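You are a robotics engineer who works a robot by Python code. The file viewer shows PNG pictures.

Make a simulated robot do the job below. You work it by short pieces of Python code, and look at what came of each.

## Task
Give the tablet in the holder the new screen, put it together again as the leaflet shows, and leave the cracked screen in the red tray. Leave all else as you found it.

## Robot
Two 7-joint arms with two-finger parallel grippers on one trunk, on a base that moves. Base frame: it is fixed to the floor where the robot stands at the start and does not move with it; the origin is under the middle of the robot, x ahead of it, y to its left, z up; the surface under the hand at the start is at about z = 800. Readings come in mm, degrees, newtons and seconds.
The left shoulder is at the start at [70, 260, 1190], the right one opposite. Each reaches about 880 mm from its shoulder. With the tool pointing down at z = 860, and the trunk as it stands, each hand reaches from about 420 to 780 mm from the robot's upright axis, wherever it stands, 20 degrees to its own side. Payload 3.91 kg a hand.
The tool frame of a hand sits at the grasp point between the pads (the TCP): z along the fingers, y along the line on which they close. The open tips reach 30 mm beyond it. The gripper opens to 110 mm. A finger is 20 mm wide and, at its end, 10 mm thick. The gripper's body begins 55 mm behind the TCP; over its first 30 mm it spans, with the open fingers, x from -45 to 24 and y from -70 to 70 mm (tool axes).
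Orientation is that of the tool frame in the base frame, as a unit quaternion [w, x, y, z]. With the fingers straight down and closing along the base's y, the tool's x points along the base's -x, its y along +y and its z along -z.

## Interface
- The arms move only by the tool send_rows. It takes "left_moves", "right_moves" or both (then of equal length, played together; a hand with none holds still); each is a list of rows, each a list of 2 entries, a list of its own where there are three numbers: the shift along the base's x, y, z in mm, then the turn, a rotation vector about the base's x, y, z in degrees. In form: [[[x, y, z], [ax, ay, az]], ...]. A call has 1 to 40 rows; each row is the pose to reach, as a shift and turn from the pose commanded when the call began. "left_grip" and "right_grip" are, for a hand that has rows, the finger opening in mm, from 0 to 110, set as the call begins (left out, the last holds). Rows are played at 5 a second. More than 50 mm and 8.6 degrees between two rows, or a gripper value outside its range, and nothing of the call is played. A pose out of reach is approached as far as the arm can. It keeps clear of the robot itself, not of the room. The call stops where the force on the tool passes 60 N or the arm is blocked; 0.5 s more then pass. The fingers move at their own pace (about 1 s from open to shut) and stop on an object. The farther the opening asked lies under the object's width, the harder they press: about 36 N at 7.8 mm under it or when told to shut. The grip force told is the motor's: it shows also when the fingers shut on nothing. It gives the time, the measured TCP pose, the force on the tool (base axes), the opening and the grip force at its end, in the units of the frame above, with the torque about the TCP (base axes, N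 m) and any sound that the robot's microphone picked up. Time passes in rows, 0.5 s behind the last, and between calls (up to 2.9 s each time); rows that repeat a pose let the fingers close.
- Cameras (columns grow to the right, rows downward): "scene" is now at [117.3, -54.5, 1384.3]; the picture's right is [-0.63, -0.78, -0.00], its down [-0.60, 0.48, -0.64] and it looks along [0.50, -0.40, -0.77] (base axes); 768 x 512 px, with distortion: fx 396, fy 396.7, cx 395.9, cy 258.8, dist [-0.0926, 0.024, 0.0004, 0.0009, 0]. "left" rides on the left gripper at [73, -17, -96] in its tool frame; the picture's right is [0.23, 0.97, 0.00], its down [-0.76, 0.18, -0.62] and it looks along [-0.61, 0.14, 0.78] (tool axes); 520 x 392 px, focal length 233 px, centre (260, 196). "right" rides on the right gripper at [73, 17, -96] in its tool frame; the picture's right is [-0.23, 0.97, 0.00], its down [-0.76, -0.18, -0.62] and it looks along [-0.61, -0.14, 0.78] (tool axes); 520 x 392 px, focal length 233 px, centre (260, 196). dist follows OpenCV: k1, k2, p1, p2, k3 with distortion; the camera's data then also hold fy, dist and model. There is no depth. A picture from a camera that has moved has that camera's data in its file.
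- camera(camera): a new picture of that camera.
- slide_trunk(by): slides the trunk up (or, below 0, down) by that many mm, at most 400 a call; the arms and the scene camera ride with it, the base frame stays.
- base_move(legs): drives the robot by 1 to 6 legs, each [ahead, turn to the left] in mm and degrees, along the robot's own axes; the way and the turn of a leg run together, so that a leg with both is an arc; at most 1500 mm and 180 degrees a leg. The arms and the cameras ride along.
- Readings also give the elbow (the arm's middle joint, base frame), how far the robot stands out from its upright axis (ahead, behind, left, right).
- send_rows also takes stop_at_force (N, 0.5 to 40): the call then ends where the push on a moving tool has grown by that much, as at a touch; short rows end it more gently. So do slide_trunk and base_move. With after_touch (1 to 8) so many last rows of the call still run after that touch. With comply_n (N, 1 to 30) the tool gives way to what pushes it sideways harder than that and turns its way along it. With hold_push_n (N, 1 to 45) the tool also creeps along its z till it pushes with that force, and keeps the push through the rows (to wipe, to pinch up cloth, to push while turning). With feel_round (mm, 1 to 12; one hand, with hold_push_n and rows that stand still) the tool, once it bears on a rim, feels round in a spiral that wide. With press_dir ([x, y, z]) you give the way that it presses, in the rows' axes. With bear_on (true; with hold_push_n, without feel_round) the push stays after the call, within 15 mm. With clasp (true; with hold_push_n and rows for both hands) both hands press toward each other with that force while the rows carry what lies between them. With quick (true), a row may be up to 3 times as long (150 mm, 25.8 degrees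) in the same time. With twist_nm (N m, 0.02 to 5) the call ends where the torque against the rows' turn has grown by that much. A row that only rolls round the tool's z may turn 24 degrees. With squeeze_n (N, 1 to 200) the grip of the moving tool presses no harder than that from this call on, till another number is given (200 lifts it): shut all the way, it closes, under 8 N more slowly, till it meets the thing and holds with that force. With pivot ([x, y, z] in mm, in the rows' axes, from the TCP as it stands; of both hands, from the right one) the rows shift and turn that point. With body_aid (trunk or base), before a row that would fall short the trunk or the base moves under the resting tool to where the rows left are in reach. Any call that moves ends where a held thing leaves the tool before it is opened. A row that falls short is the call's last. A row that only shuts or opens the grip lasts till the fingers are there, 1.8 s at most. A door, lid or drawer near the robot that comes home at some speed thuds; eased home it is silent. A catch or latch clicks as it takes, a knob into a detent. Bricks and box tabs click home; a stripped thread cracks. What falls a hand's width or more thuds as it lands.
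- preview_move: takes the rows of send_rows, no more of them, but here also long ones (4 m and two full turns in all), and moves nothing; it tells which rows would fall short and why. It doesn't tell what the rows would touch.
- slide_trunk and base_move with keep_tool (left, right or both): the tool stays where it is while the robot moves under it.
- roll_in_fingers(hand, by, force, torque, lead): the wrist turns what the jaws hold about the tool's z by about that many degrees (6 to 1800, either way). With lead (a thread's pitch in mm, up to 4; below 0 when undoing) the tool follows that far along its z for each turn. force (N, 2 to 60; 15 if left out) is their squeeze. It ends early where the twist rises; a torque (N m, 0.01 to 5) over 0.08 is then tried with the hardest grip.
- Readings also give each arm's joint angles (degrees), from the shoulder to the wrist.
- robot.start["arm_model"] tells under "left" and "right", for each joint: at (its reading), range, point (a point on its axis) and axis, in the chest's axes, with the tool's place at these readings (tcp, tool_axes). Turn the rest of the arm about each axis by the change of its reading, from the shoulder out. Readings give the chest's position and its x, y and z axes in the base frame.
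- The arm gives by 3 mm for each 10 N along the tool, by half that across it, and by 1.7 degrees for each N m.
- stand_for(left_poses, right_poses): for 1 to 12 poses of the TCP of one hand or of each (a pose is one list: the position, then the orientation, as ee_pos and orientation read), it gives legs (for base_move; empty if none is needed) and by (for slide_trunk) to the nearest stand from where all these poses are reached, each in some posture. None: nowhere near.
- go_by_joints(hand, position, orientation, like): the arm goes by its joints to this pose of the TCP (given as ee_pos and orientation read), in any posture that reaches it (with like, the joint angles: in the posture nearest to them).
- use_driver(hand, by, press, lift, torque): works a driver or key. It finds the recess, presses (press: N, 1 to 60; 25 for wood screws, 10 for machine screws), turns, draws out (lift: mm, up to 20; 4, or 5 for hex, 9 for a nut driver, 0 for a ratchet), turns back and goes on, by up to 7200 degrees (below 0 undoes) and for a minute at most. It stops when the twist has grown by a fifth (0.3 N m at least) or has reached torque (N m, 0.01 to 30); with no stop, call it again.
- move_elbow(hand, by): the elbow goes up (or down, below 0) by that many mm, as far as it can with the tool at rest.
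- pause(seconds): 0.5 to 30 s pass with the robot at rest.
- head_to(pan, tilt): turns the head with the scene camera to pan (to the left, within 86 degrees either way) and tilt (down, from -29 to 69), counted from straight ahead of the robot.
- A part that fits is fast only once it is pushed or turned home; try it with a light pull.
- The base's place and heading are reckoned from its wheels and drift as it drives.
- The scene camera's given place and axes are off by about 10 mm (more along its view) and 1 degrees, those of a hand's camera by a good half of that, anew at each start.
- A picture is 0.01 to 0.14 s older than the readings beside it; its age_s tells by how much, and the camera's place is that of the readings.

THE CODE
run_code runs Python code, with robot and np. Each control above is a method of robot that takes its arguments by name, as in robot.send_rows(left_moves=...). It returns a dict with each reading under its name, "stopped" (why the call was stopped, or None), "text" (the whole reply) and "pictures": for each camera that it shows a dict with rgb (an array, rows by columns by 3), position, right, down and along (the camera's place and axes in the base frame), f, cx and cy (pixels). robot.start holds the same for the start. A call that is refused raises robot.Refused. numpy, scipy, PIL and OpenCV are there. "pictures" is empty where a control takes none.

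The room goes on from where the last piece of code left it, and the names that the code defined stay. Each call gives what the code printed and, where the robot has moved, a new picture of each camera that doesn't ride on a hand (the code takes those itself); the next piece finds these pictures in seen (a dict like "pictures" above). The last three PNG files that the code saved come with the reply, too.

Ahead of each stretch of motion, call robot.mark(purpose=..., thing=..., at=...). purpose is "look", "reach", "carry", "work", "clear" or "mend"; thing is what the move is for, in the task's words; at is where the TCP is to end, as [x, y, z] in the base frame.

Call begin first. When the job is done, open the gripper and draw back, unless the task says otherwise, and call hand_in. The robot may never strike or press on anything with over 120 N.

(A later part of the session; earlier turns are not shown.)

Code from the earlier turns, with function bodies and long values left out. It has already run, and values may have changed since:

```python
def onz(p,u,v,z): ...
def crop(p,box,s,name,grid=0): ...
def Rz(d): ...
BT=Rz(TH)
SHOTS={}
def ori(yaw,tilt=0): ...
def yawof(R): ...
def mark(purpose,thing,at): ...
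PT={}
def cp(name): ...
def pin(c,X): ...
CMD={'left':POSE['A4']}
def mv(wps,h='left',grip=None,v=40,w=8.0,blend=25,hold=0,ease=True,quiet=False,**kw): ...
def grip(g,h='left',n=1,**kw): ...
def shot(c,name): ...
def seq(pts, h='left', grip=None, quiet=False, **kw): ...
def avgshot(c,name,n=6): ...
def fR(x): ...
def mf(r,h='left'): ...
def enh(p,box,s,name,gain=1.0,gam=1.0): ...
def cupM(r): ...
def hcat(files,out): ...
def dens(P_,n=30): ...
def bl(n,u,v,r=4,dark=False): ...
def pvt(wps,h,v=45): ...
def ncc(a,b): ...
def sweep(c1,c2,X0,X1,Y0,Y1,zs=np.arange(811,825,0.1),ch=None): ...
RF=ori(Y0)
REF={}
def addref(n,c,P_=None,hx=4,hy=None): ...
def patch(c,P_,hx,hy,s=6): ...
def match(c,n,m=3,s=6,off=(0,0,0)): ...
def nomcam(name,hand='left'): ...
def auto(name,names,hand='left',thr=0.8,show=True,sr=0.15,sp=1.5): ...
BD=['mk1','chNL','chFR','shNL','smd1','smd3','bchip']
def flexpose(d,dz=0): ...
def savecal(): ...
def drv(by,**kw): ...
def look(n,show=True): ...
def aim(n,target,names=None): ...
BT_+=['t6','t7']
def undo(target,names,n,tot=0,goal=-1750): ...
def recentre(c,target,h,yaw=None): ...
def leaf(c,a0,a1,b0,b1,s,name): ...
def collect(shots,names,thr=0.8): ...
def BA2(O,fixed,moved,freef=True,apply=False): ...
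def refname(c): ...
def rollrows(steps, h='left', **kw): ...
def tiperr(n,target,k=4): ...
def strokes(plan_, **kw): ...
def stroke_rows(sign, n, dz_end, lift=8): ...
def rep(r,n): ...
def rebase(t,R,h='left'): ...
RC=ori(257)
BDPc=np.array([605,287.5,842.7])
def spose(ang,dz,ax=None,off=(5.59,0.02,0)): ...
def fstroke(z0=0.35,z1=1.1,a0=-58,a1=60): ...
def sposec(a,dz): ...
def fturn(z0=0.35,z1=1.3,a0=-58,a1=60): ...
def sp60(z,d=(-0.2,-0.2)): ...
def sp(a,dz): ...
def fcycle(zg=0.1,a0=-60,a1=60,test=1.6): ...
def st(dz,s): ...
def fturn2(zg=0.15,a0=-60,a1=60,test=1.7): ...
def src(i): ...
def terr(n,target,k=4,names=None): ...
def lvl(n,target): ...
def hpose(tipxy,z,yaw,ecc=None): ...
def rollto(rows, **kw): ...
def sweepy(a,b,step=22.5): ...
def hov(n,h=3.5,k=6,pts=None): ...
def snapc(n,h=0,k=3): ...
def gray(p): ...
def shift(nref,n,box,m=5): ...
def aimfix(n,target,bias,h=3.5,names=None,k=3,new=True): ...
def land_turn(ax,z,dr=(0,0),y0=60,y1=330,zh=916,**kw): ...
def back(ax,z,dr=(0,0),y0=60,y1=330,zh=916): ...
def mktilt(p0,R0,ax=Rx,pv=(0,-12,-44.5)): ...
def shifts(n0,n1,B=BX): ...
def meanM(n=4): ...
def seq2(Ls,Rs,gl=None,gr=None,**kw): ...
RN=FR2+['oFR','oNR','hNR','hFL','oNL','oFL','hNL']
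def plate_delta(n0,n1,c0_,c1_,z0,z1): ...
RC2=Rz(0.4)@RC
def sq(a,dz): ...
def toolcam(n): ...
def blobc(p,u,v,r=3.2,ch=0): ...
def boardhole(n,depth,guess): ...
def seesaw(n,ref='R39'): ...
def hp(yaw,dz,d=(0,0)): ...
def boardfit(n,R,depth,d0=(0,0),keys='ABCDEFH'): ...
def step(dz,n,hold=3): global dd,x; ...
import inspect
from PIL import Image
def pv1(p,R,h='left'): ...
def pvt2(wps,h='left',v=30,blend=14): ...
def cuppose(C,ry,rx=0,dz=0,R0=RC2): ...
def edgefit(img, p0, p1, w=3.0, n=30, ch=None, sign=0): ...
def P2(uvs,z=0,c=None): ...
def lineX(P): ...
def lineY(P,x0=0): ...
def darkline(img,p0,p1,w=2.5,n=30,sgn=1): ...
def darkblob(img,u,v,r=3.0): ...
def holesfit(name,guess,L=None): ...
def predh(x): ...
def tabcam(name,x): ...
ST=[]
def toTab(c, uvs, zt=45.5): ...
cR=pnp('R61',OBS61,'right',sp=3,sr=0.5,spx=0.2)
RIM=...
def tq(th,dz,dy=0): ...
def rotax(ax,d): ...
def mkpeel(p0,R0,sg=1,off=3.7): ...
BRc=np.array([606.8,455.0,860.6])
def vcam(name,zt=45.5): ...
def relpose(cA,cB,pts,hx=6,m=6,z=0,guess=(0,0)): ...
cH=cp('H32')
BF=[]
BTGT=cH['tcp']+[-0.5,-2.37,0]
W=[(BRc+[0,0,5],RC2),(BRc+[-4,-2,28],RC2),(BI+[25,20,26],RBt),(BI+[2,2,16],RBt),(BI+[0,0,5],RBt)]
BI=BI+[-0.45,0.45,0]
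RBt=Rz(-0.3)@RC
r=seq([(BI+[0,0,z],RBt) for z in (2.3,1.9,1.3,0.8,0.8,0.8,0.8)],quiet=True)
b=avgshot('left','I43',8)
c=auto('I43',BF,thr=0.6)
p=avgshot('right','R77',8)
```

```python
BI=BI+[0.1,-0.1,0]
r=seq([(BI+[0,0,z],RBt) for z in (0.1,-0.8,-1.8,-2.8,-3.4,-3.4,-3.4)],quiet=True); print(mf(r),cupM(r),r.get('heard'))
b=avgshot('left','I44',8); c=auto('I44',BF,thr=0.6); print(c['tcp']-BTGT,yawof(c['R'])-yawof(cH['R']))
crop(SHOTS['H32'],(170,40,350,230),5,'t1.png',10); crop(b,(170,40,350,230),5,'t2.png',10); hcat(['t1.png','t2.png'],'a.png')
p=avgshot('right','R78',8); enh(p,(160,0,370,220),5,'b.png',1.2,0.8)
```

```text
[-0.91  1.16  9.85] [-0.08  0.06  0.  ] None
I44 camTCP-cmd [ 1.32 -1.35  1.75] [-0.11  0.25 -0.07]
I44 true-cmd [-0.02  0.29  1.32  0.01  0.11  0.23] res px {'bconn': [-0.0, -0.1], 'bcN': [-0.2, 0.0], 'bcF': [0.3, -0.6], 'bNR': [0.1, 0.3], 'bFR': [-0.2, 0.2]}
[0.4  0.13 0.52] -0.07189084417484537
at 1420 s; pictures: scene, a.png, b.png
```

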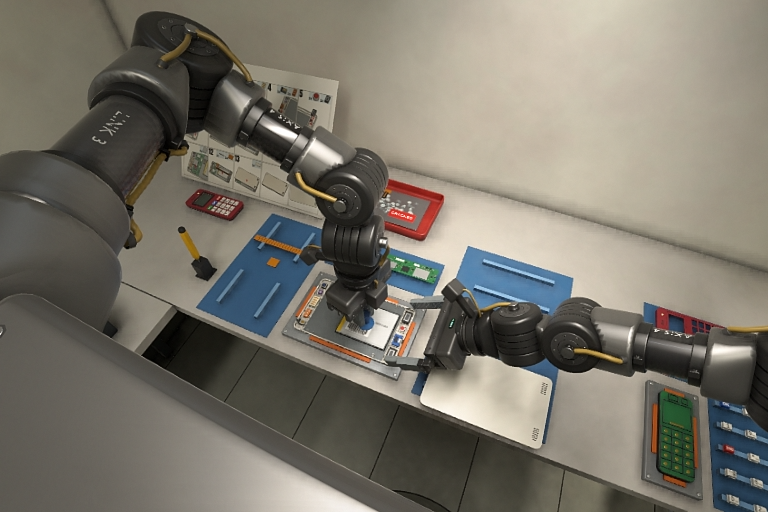

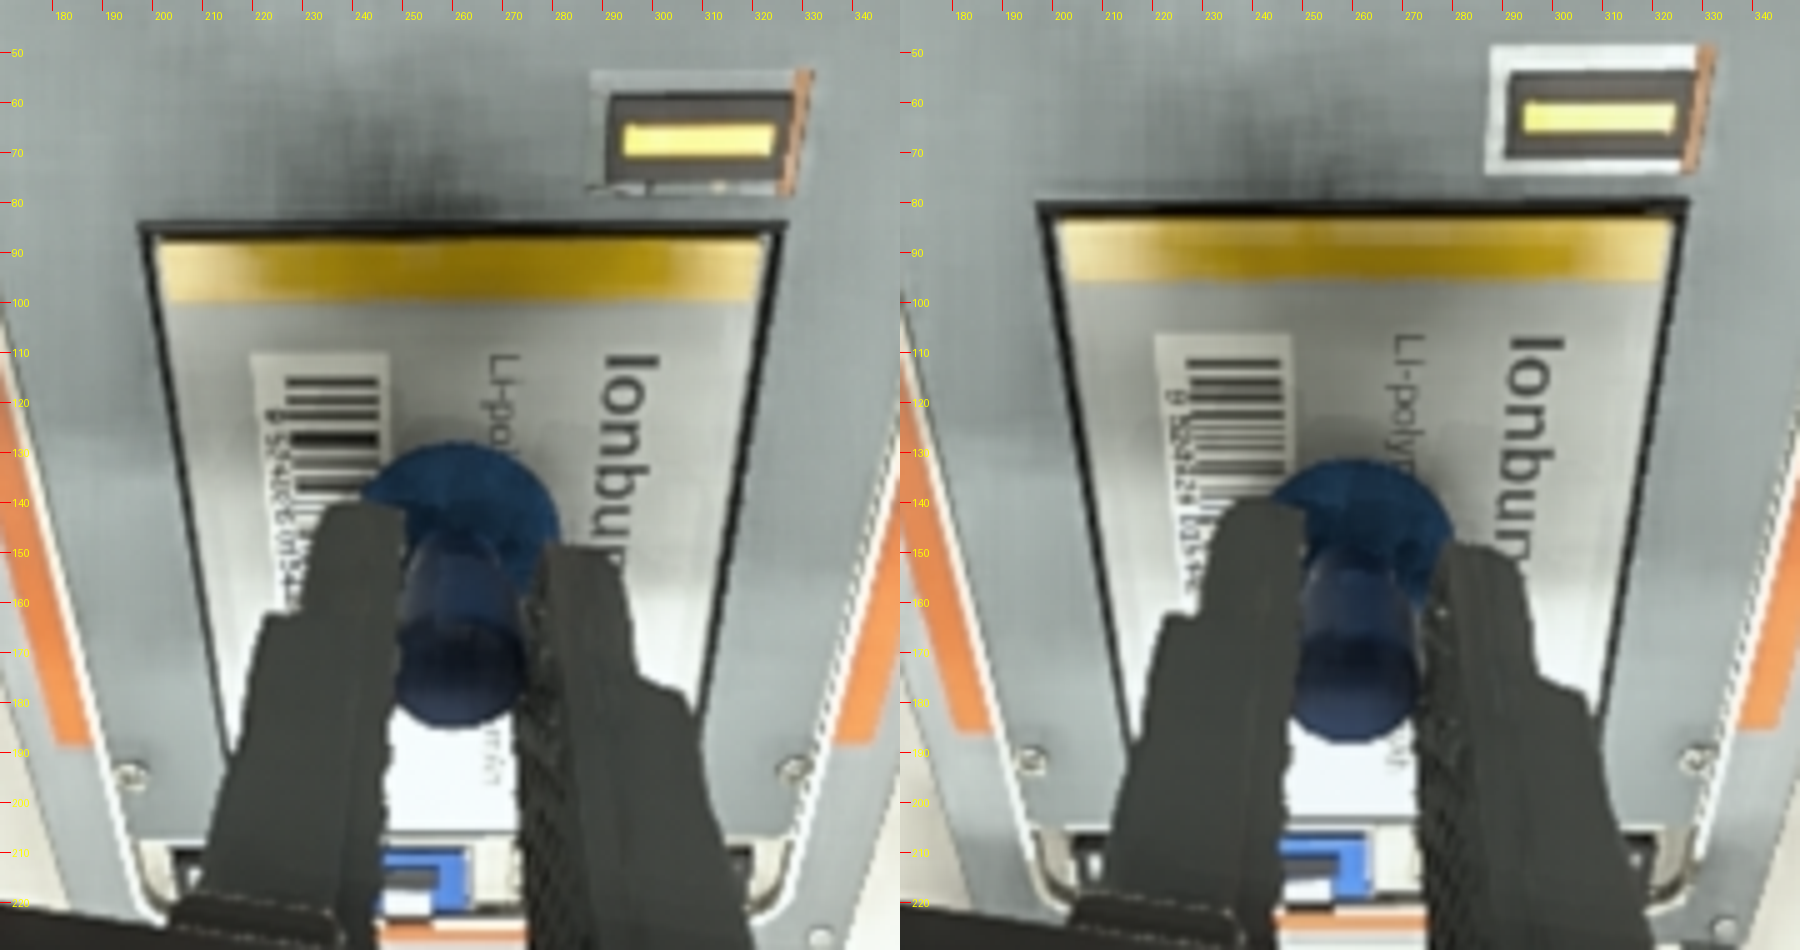

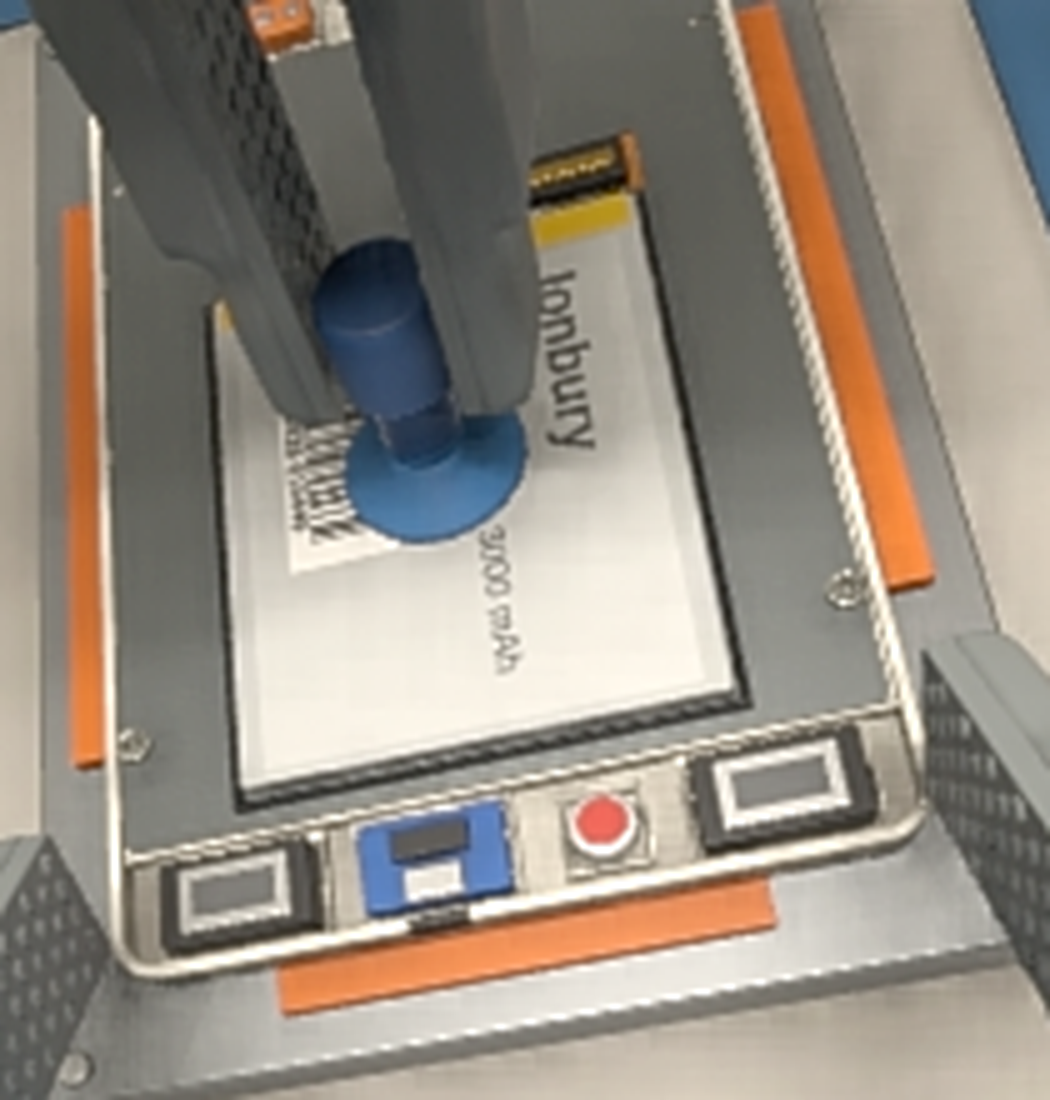

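```python
tp=mkpeel(BI+[0,0,-3.2],RBt,1,off=10)
mark('work','suction cup',tp(16)[0])
r=seq([tp(t) for t in (1.5,4,7,10,13,16,16,16)],quiet=True); print(mf(r),cupM(r),r.get('heard'))
mark('clear','battery',tp(16,20)[0])
r=seq([tp(16,z) for z in (1.8,3.8,5.3,6,6,6)],quiet=True); print(mf(r),cupM(r),r.get('heard'))
p=avgshot('right','R79',10)
enh(SHOTS['R74'],(190,20,330,180),6,'t1.png',1.1,0.9); enh(p,(190,20,330,180),6,'t2.png',1.1,0.9); hcat(['t1.png','t2.png'],'b.png')
shifts('R74','R79',{k:RIM[k] for k in ('spN','spF','NR')})
```

```text
[0.14 0.46 9.55] [-0.08 -0.07  0.02] None
[-0.18  0.4  -0.14] [-0.03 -0.01  0.01] None
  spN            [-0.2  0.3] 0.98
  spF            [-0.2  0.3] 0.98
  NR             [-0.2  0.3] 0.85
at 1423 s; pictures: scene, b.png
```

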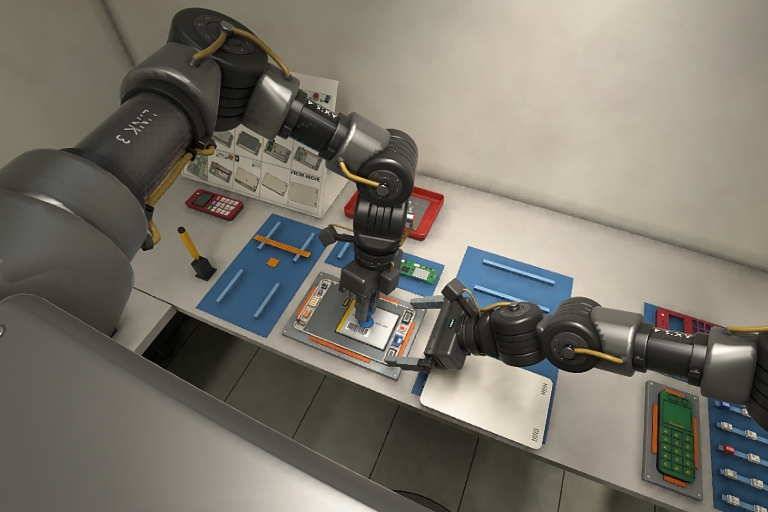

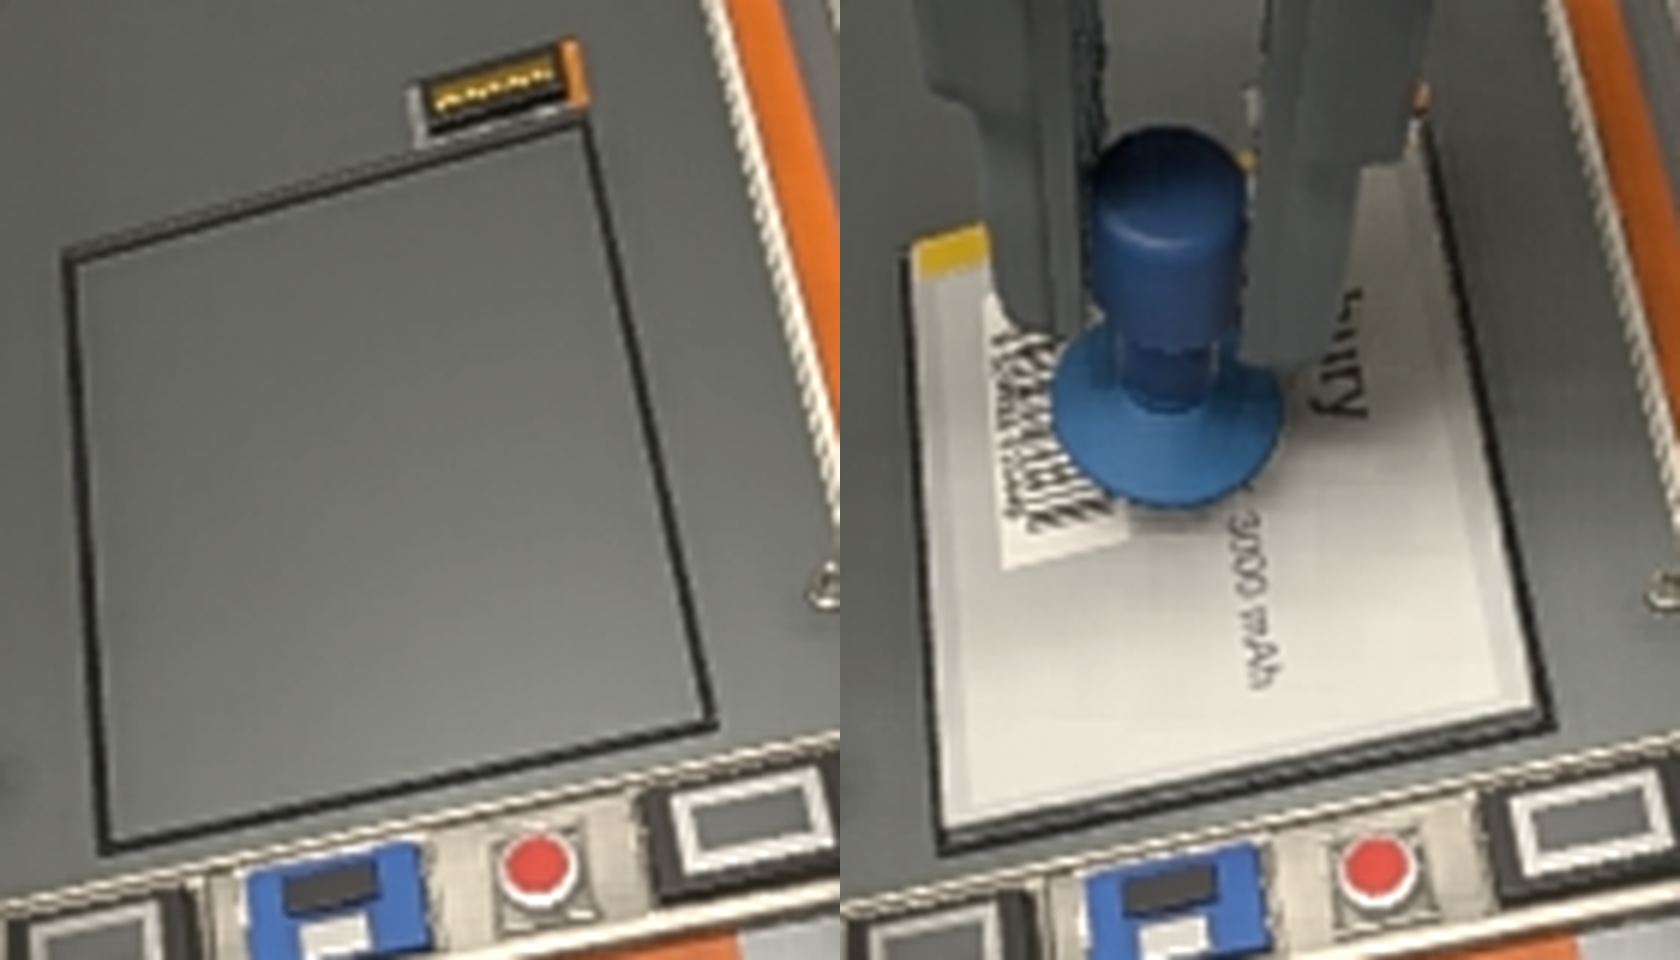

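```python
s=shot('scene','S23'); print([np.round(onz(s,u,v,810.8)[:2]).tolist() for u,v in ((218,301),(241,270),(256,317),(279,284))])
CP=np.array([430.0,592.0,847.0])
r=seq([tp(16,z) for z in (9,14)],quiet=True)
mark('carry','suction cup',CP)
W=[((466,385,893),rotax(RBt[:,0],12)@RBt),((440,560,888),RC2),(CP+[0,0,26],RC2),(CP+[0,0,5],RC2)]
print(pvt2(W))
r=mv(W,v=36,blend=10,hold=1)
b=avgshot('left','I45',3); Image.fromarray(b['rgb']).resize((1040,784),Image.LANCZOS).save('a.png')
p=avgshot('right','R80',12); enh(p,(100,0,430,260),4,'b.png',1.1,0.9)
```

```text
[[397.0, 647.0], [480.0, 650.0], [398.0, 554.0], [481.0, 555.0]]
10 every row is in reach
t=1426.5 left T=[428.71 591.97 853.2 ] yaw=257.3 z=[-0.002, -0.002, -1.0] F=[ 0.12  0.59 -0.5 ] M=[-0.04, -0.01, -0.01] w=16.3 gf=36.1 q=[87.2, 67.2, -125.2, 106.3, -53.8, -10.8, 25.7] stop=None
   left joints allow a turn about the tool's z of: [200.0, -150.0]
   meas-cmd [-1.29 -0.03  1.2 ] [-0.09  0.14 -0.08]
I45 camTCP-cmd [-1.   -1.06 -1.51] [ 0.08  0.34 -0.05]
at 1427 s; pictures: scene, a.png, b.png
```

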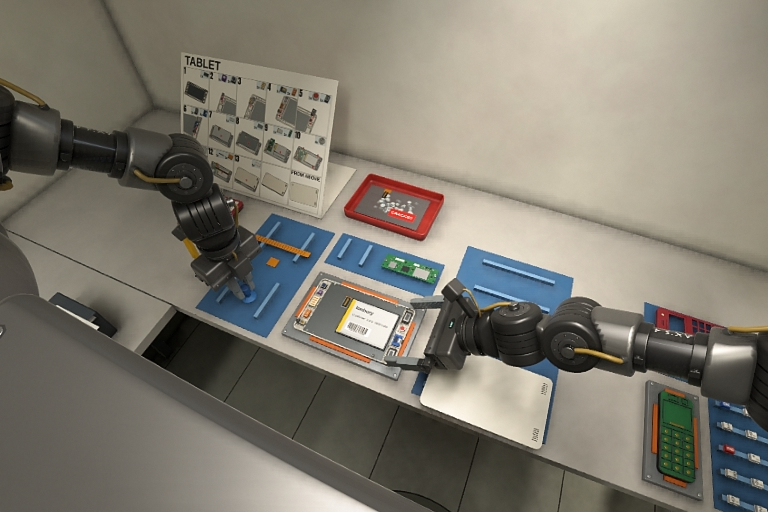

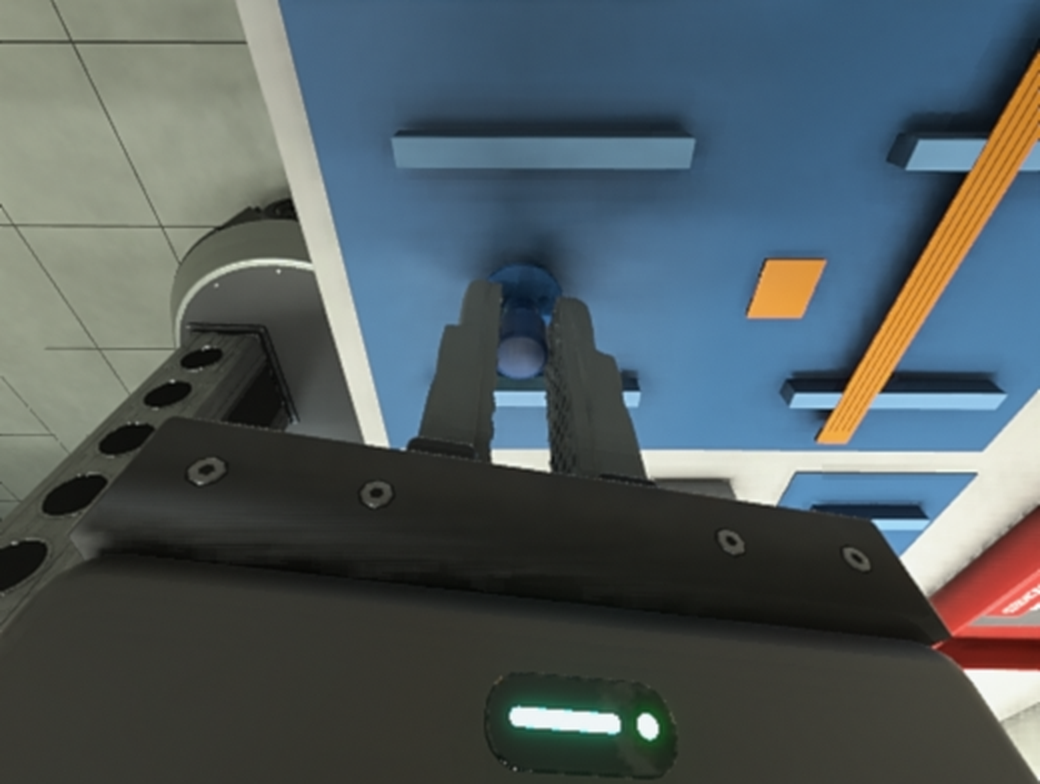

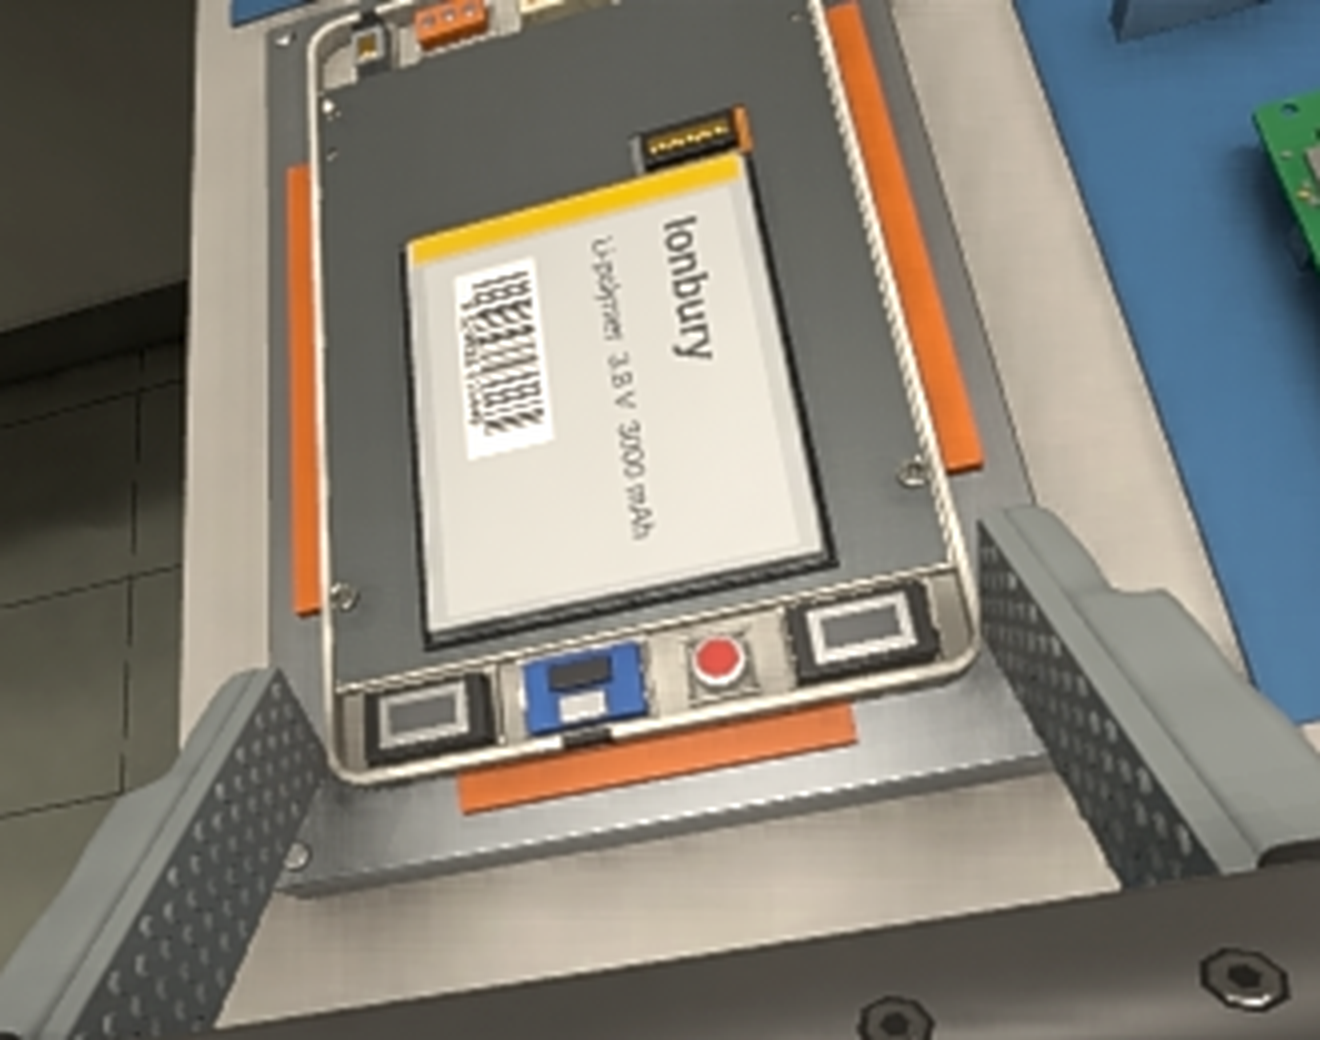

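```python
cR2=auto('R80',RN,'right',thr=0.6,sp=2.5,sr=0.5)
for n in BT_:
    o=match(cR2,n,3); print(n,np.round(PT[n],1),None if o is None else (np.round(o[0]-PT[n],2),round(o[1],2)))
print(BD,[np.round(PT[n],1).tolist() for n in BD])
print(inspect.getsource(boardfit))
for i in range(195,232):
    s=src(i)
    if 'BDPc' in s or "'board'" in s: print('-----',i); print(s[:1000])
```

```text
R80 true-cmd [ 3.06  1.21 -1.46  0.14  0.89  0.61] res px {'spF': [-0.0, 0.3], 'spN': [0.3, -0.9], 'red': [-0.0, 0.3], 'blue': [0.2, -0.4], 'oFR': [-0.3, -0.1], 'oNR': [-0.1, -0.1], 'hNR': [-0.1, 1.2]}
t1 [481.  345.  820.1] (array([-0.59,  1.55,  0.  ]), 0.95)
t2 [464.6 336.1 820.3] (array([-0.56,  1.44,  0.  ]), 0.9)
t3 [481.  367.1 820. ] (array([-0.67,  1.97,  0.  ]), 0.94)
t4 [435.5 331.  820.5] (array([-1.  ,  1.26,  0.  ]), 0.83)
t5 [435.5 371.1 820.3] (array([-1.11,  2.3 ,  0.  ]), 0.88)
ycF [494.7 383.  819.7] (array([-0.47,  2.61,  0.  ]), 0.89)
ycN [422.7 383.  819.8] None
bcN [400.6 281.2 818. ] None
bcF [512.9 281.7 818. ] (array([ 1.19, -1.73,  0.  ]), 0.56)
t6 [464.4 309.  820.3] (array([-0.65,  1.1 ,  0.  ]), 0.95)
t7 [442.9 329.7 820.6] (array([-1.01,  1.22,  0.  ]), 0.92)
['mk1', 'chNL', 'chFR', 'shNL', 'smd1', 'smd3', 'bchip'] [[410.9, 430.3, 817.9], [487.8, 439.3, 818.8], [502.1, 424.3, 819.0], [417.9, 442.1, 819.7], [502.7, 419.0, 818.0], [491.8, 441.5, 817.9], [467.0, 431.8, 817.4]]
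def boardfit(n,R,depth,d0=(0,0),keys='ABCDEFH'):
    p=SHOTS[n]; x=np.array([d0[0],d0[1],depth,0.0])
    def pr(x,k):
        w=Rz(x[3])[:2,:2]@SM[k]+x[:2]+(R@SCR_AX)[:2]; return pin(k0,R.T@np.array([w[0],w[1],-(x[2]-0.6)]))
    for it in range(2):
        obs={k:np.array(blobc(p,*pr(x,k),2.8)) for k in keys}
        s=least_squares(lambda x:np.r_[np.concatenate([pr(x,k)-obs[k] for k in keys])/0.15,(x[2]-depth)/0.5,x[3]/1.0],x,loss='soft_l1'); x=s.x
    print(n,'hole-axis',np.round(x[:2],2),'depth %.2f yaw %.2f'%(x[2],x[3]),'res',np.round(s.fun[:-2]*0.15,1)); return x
at 1427 s; pictures: none, as the robot has not moved
```

```python
def corners(name,c,z,pts):
    return np.round([onz(c,u,v,z)[:2] for u,v in pts],2)
im=SHOTS['R80']['rgb']
g=lambda u,v:(u/4+100-0.5,v/4-0.5)
NRb,FRb,NLb,FLb=g(433,631),g(825,549),g(408,243),g(741,153)
def seg(a,b,t0=0.08,t1=0.92): a=np.array(a);b=np.array(b); return a+(b-a)*t0,a+(b-a)*t1
E={k:edgefit(im,*seg(a,b),w=2.0) for k,(a,b) in dict(near=(NRb,NLb),far=(FRb,FLb),right=(NRb,FRb),left=(NLb,FLb)).items()}
for z in (820.2,821.0,821.8):
    Q={k:np.array([onz(cR,u,v,z)[:2] for u,v in e]) for k,e in E.items()}
    print(z,{k:(np.round(q[:3].mean(0),2).tolist(),np.round(q[-3:].mean(0),2).tolist()) for k,q in Q.items()})
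im=SHOTS['R74']['rgb']; g6=lambda u,v:(u/6+190-0.5,v/6+20-0.5)
a,b_,c_,d_=g6(106,850),g6(711,721),g6(68,257),g6(585,118)
E={k:darkline(im,*seg(p,q),w=3.0) for k,(p,q) in dict(near=(a,c_),far=(b_,d_),right=(a,b_),left=(c_,d_)).items()}
Q={k:np.array([onz(cR,u,v,817.5)[:2] for u,v in e]) for k,e in E.items()}
print('rim',{k:(np.round(q[:3].mean(0),2).tolist(),np.round(q[-3:].mean(0),2).tolist()) for k,q in Q.items()})
print([ (n,np.round(SHOTS[n]['cmd'][0]).tolist()) for n in SHOTS if n.startswith('R') and SHOTS[n].get('cmd') is not None][:16])
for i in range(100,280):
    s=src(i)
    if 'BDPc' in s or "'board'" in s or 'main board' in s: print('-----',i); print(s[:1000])
```

```text
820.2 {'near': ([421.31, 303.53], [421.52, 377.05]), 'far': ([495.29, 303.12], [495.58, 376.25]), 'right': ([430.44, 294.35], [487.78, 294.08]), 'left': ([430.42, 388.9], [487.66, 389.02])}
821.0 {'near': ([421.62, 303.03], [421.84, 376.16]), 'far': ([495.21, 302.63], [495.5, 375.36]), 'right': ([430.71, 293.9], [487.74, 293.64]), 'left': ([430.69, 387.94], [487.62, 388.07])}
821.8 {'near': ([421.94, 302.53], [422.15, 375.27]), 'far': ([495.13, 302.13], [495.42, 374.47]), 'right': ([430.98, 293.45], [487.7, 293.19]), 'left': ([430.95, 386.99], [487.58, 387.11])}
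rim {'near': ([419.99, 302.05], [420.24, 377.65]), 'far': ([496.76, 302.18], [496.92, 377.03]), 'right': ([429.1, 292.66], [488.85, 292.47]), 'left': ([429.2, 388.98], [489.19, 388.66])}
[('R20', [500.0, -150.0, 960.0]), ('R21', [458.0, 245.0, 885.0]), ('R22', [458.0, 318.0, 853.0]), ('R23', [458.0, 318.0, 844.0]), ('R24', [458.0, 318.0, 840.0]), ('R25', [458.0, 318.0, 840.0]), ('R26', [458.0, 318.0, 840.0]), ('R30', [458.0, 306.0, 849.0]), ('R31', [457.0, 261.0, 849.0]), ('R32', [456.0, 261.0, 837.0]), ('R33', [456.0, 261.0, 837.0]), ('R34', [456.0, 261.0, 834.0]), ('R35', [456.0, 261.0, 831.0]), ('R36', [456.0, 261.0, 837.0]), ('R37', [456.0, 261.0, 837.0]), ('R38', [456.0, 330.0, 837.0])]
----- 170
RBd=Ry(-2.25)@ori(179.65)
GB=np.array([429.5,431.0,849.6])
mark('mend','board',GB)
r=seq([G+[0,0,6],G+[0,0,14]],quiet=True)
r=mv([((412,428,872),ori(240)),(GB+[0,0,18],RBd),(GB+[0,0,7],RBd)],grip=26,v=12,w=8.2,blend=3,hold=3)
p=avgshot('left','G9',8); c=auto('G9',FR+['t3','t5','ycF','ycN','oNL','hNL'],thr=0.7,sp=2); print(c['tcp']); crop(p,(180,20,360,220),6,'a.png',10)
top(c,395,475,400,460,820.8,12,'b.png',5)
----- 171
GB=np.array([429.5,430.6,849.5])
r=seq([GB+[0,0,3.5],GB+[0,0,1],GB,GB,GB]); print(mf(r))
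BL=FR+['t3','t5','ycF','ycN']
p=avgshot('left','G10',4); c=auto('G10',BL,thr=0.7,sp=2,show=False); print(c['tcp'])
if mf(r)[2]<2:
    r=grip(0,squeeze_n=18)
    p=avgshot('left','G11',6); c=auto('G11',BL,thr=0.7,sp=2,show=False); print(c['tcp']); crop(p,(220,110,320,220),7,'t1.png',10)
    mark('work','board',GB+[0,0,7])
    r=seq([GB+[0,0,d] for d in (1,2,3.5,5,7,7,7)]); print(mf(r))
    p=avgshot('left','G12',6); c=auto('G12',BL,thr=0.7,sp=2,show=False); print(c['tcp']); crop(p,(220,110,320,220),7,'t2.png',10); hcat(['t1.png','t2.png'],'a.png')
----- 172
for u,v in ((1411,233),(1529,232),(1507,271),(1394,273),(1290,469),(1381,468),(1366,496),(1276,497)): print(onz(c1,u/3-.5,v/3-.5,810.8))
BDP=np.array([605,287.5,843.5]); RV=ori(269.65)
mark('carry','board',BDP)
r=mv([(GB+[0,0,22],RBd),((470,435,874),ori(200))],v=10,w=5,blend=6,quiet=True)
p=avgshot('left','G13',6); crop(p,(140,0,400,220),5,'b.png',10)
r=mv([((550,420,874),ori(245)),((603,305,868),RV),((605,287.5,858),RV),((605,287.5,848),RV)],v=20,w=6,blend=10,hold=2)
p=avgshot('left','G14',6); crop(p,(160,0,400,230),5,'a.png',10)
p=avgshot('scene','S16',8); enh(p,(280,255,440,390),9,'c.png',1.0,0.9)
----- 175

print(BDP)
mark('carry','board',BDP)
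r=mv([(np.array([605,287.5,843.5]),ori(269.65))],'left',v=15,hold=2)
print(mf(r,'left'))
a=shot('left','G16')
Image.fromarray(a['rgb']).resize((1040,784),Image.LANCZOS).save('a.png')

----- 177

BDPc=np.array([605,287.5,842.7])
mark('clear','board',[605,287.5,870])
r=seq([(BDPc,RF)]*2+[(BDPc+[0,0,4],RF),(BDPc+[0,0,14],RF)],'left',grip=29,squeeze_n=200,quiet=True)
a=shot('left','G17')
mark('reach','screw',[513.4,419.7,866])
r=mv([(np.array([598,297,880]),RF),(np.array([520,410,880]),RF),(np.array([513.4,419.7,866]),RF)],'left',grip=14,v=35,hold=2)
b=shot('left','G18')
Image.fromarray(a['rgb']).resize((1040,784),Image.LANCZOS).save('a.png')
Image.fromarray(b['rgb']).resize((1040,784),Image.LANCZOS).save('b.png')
at 1427 s; pictures: none, as the robot has not moved
```

```python
c80=dict(cR); c80['rgb']=SHOTS['R80']['rgb']
RT=[]
for n,(u,v,z,hx,hy) in dict(qconn=(272,34,818.4,10,4),qrimF=(308.5,140,817.5,3,3),qNR=(185.7,149,819.5,5,5),qFR=(328,117.5,819.5,5,5),qtopN=(191,12,817,7,7),qorg=(212.5,5.5,818.5,7,4),qpinN=(182,26,818,3,3)).items():
    REF.pop(n,None); addref(n,c80,onz(c80,u,v,z),hx,hy); RT.append(n)
crop(SHOTS['R30'],(100,0,430,260),4,'a.png',10)
c30=auto('R30',RT,'right',thr=0.55,sp=3,sr=0.5)
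for u,v in ((270,58),(273,82),(250,64),(257,112),(259,128),(217,112),(232,68),(283,42),(205,63)):
    REF.pop('_t',None); P_=onz(c80,u,v,820.7); addref('_t',c80,P_,4); o=match(c30,'_t',3); print(np.round(P_,1),None if o is None else (np.round(o[0]-P_,2),round(o[1],2)))
```

```text
R30 true-cmd [ 1.99  1.1  -1.44 -0.2   0.07 -0.1 ] res px {'qconn': [0.0, 0.0], 'qrimF': [0.0, -0.0], 'qNR': [-0.0, -0.0]}
[480.5 370.8 820.7] (array([ 0.04, -0.72,  0.  ]), 0.96)
[479.5 346.8 820.7] (array([ 0.25, -0.68,  0.  ]), 0.95)
[463.7 370.1 820.7] None
[463.7 323.2 820.7] (array([ 0.4 , -0.64,  0.  ]), 0.87)
[463.5 309.2 820.7] (array([ 0.41, -0.65,  0.  ]), 0.87)
[432.3 331.8 820.7] (array([ 0.65, -0.57,  0.  ]), 0.98)
[448.4 370.9 820.7] None
[493.2 383.5 820.7] (array([ 0.07, -0.86,  0.  ]), 0.99)
[425.3 383.9 820.7] (array([ 0.12, -1.03,  0.  ]), 0.95)
at 1427 s; pictures: a.png
```

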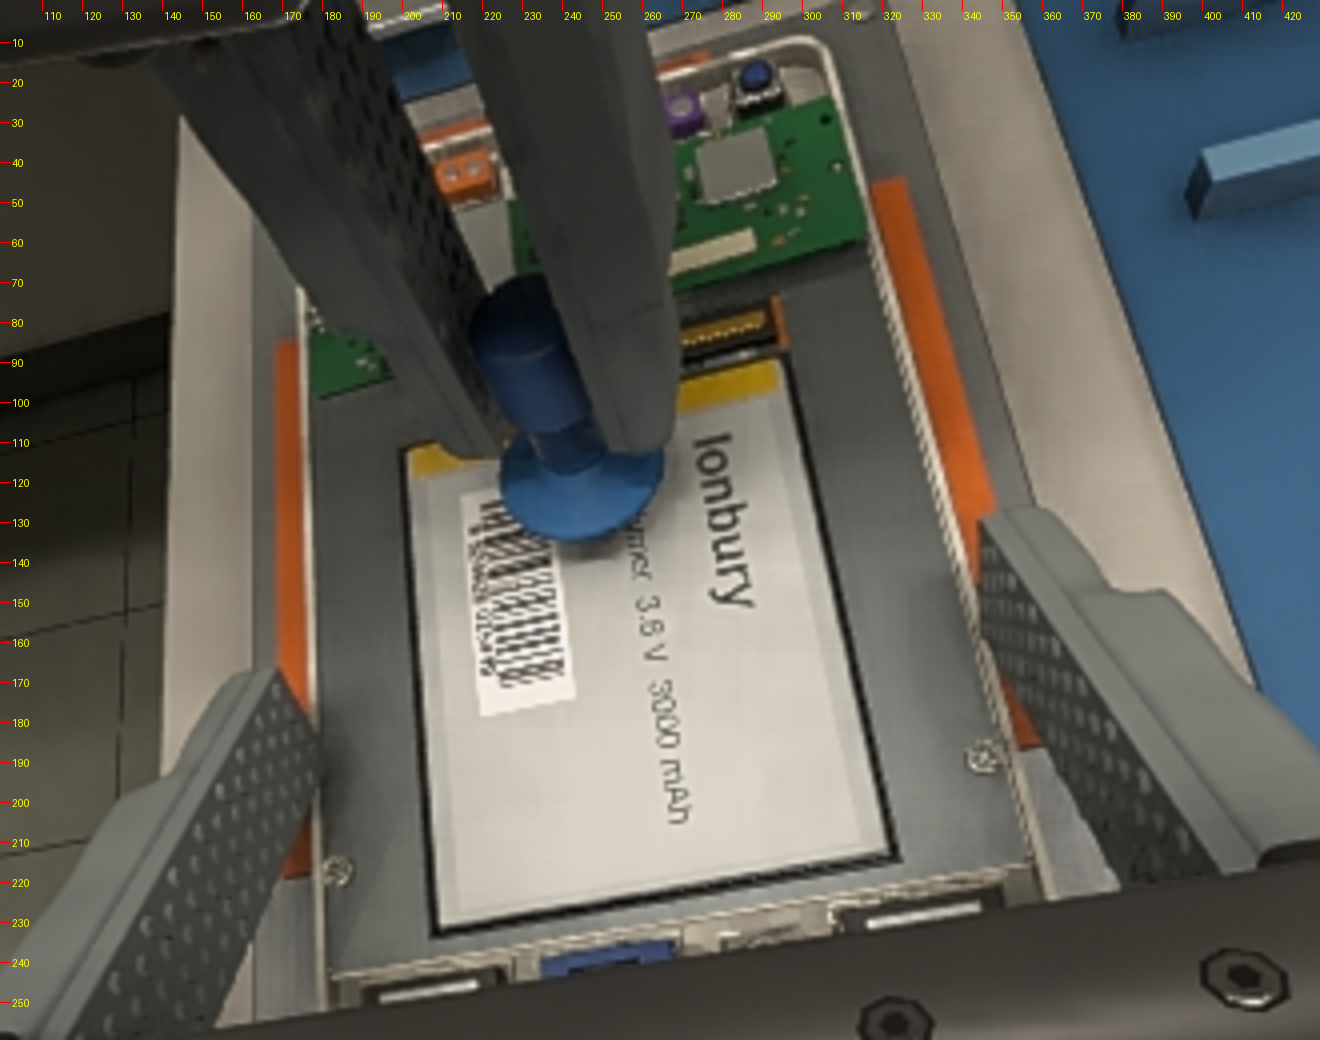

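```python
c44=auto('I44',ST[2:]+[],thr=0.7,show=True)
# register both cameras on the same plate/frame features, referenced to the hole-based cameras
c32=auto('I32',ST,thr=0.7,show=False)
LF=[]
for n,(u,v,z,hx,hy) in dict(lconn=(302,104,818.4,11,3.5),lNR=(196,214,819.5,5,5),lFR=(321.5,214.3,819.5,5,5),lsN=(181.3,207.6,813.5,2.6,3.5),lsF=(336.5,208.2,813.5,2.6,3.5)).items():
    REF.pop(n,None); addref(n,c32,onz(c32,u,v,z),hx,hy); LF.append(n)
c44=auto('I44',LF,thr=0.55,sr=0.25)
c78=auto('R78',RT+[],'right',thr=0.55,sp=3,sr=0.5)
def heightof(cA,cB,P_,hx=4,hy=None,zs=np.arange(818,823.01,0.25)):
    # slide along camera A's ray; find the height where B agrees
    uv=pin(cA,P_); out=[]
    for z in (819.0,822.0):
        Q=onz(cA,*uv,z); REF.pop('_t',None); addref('_t',cA,Q,hx,hy); o=match(cB,'_t',4)
        if o is None: return None
        out.append((o[0]-Q,o[1]))
    d0,d1=out[0][0][:2],out[1][0][:2]; k=d1-d0; t=-(d0@k)/(k@k)
    return round(819+3*t,2),np.round(d0+t*k,2),round(out[0][1],2)
for P_ in ((480.5,370.8),(481,360),(463.7,309.2),(493.2,383.5),(432,331.8)):
    print(P_,heightof(c78,c44,np.array([*P_,820.5])))
print('conn',heightof(c78,c44,np.array([489,397.5,818.4]),5,3))
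```

```text
I44 true-cmd [ 1.69 -0.78  1.34 -0.02 -0.03  0.  ] res px {'sFR': [0.0, 0.0]}
I44 true-cmd [ 0.93 -0.3   2.92 -0.1   0.08  0.38] res px {'lconn': [-0.1, -0.1], 'lNR': [0.2, 0.2], 'lFR': [-0.1, -0.1], 'lsN': [-0.1, -0.0], 'lsF': [0.1, 0.1]}
R78 true-cmd [ 2.12  1.26 -0.86 -0.35 -0.03  0.36] res px {'qconn': [-0.1, 0.1], 'qrimF': [-0.0, -0.0], 'qNR': [0.0, -0.0], 'qFR': [0.1, -0.0]}
(480.5, 370.8) (np.float64(820.16), array([0.07, 0.01]), 0.79)
(481, 360) (np.float64(820.2), array([-0.17, -0.02]), 0.97)
(463.7, 309.2) None
(493.2, 383.5) (np.float64(820.08), array([-0.65, -0.06]), 0.89)
(432, 331.8) (np.float64(821.5), array([0.46, 0.42]), 0.24)
conn (np.float64(820.29), array([-0.52,  0.95]), 0.85)
at 1427 s; pictures: none, as the robot has not moved
```

```python
r=seq([(CP+[0,0,z],RC2) for z in (2.5,0.8,0,0)],quiet=True); print(mf(r),BT.T@np.array(r['left_ft_force']))
mark('clear','suction cup',CP+[0,0,32])
r=seq([(CP+[0,0,z],RC2) for z in (0,0,0,4,13)],grip=29,quiet=True)
b=avgshot('left','I46',4); CPcmd=CMD['left'][0].copy()
mark('reach','board',BDPc)
W=[(CP+[0,-2,36],RC2),((560,420,895),ori(264)),(BDPc+[-2,10,36],RF),(BDPc+[0,0,24],RF),(BDPc+[0,0,14],RF)]
print(pvt2(W))
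r=mv(W,v=36,blend=10,hold=3)
b=avgshot('left','I47',6)
GB_={'chip':(255,40,290,75),'bchip':(240,85,275,112),'sock':(278,60,300,100),'NL':(258,166,274,180)}
crop(SHOTS['G17'],(200,0,330,200),5,'t1.png',10); crop(b,(200,0,330,200),5,'t2.png',10); hcat(['t1.png','t2.png'],'a.png')
shifts('G17','I47',GB_)
```

```text
None [-1.1   1.14  0.2 ]
I46 camTCP-cmd [-0.11 -1.65 -0.58] [ 0.06  0.24 -0.04]
14 every row is in reach
t=1432.3 left T=[605.03 287.32 855.8 ] yaw=269.5 z=[0.0, 0.002, -1.0] F=[ 0.35 -0.27 -0.2 ] M=[-0.02, -0.02, 0.0] w=29.0 gf=0.0 q=[83.1, 16.9, -114.0, 73.7, -63.4, 0.6, 60.4] stop=None
   left joints allow a turn about the tool's z of: [250.0, -120.0]
   meas-cmd [ 0.03 -0.18 -0.9 ] [ 0.11 -0.01 -0.17]
I47 camTCP-cmd [ 0.93 -1.68 -2.37] [ 0.12  0.04 -0.06]
  chip           [-2. -1.] 0.99
  bchip          [-1.  -0.5] 0.99
  sock           [-1.2 -1. ] 0.98
  NL             [0.7 0. ] 0.98
at 1432 s; pictures: scene, a.png
```

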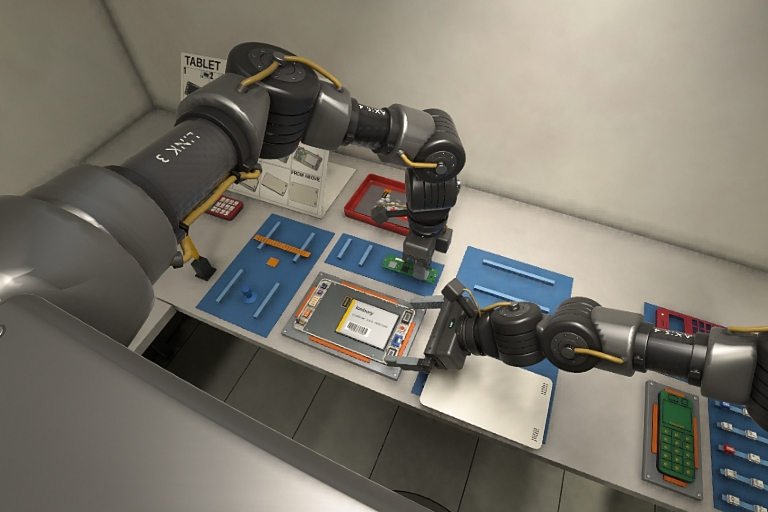

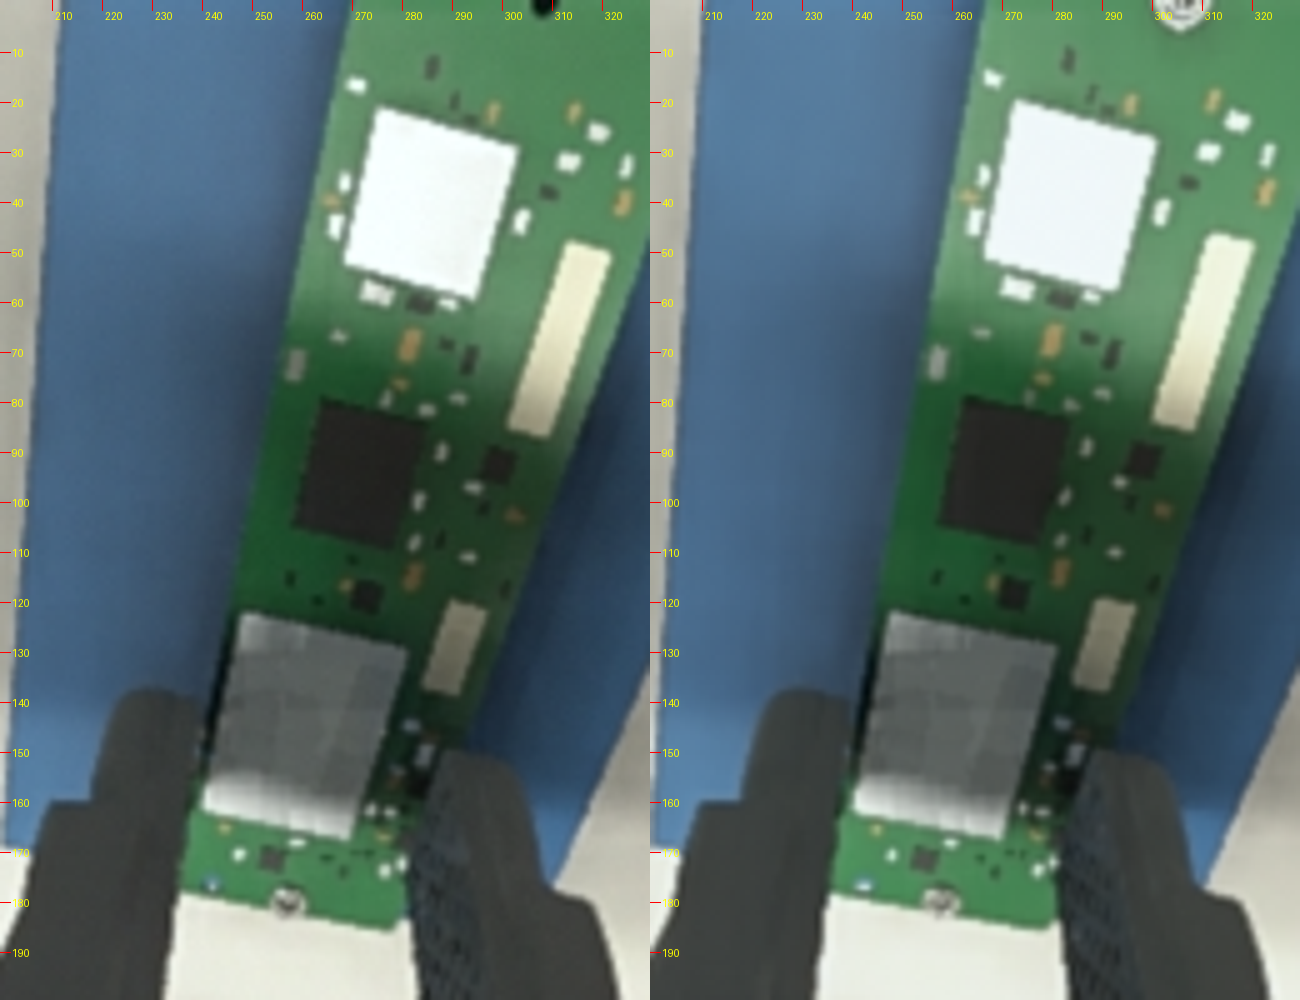

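```python
RG=Rz(0.9)@RF; GBD=BDPc+[0,0.2,-0.1]
r=seq([(GBD+[0,0,z],RG) for z in (11,7,3.5,1.3,0.3,0,0,0)],quiet=True); print(mf(r))
b=avgshot('left','I48',6)
if mf(r)[2]<2:
    r=grip(0,squeeze_n=18)
    b=avgshot('left','I49',6)
    crop(SHOTS['G16'],(200,0,330,200),5,'t1.png',10); crop(b,(200,0,330,200),5,'t2.png',10); hcat(['t1.png','t2.png'],'a.png')
    shifts('G16','I49',GB_); shifts('I48','I49',GB_)
p=avgshot('right','R81',6); enh(p,(380,0,520,190),6,'b.png',1.1,0.9)
```

```text
[-0.6  -0.1   0.22]
I48 camTCP-cmd [ 1.   -2.15 -1.06] [ 0.11  0.07 -0.07]
t=1435.0 left T=[604.99 286.1  843.4 ] yaw=270.4 z=[-0.004, 0.002, -1.0] F=[-0.12 -0.08  0.8 ] M=[0.01, -0.01, 0.03] w=21.2 gf=17.8 q=[81.5, 16.3, -114.2, 71.8, -62.4, 0.2, 60.2] stop=None
   left joints allow a turn about the tool's z of: [250.0, -120.0]
I49 camTCP-cmd [ 1.3  -1.95 -1.13] [ 0.08  0.1  -0.06]
  chip           [ 0.2 -1.5] 1.0
  bchip          [ 0. -1.] 0.98
  sock           [ 0.2 -1.5] 0.99
  NL             [ 0.  -0.5] 0.96
  chip           [1. 0.] 1.0
  bchip          [1.5 0.3] 0.99
  sock           [ 1.2 -0.2] 0.99
  NL             [2.3 0.3] 0.93
at 1435 s; pictures: scene, a.png, b.png
```

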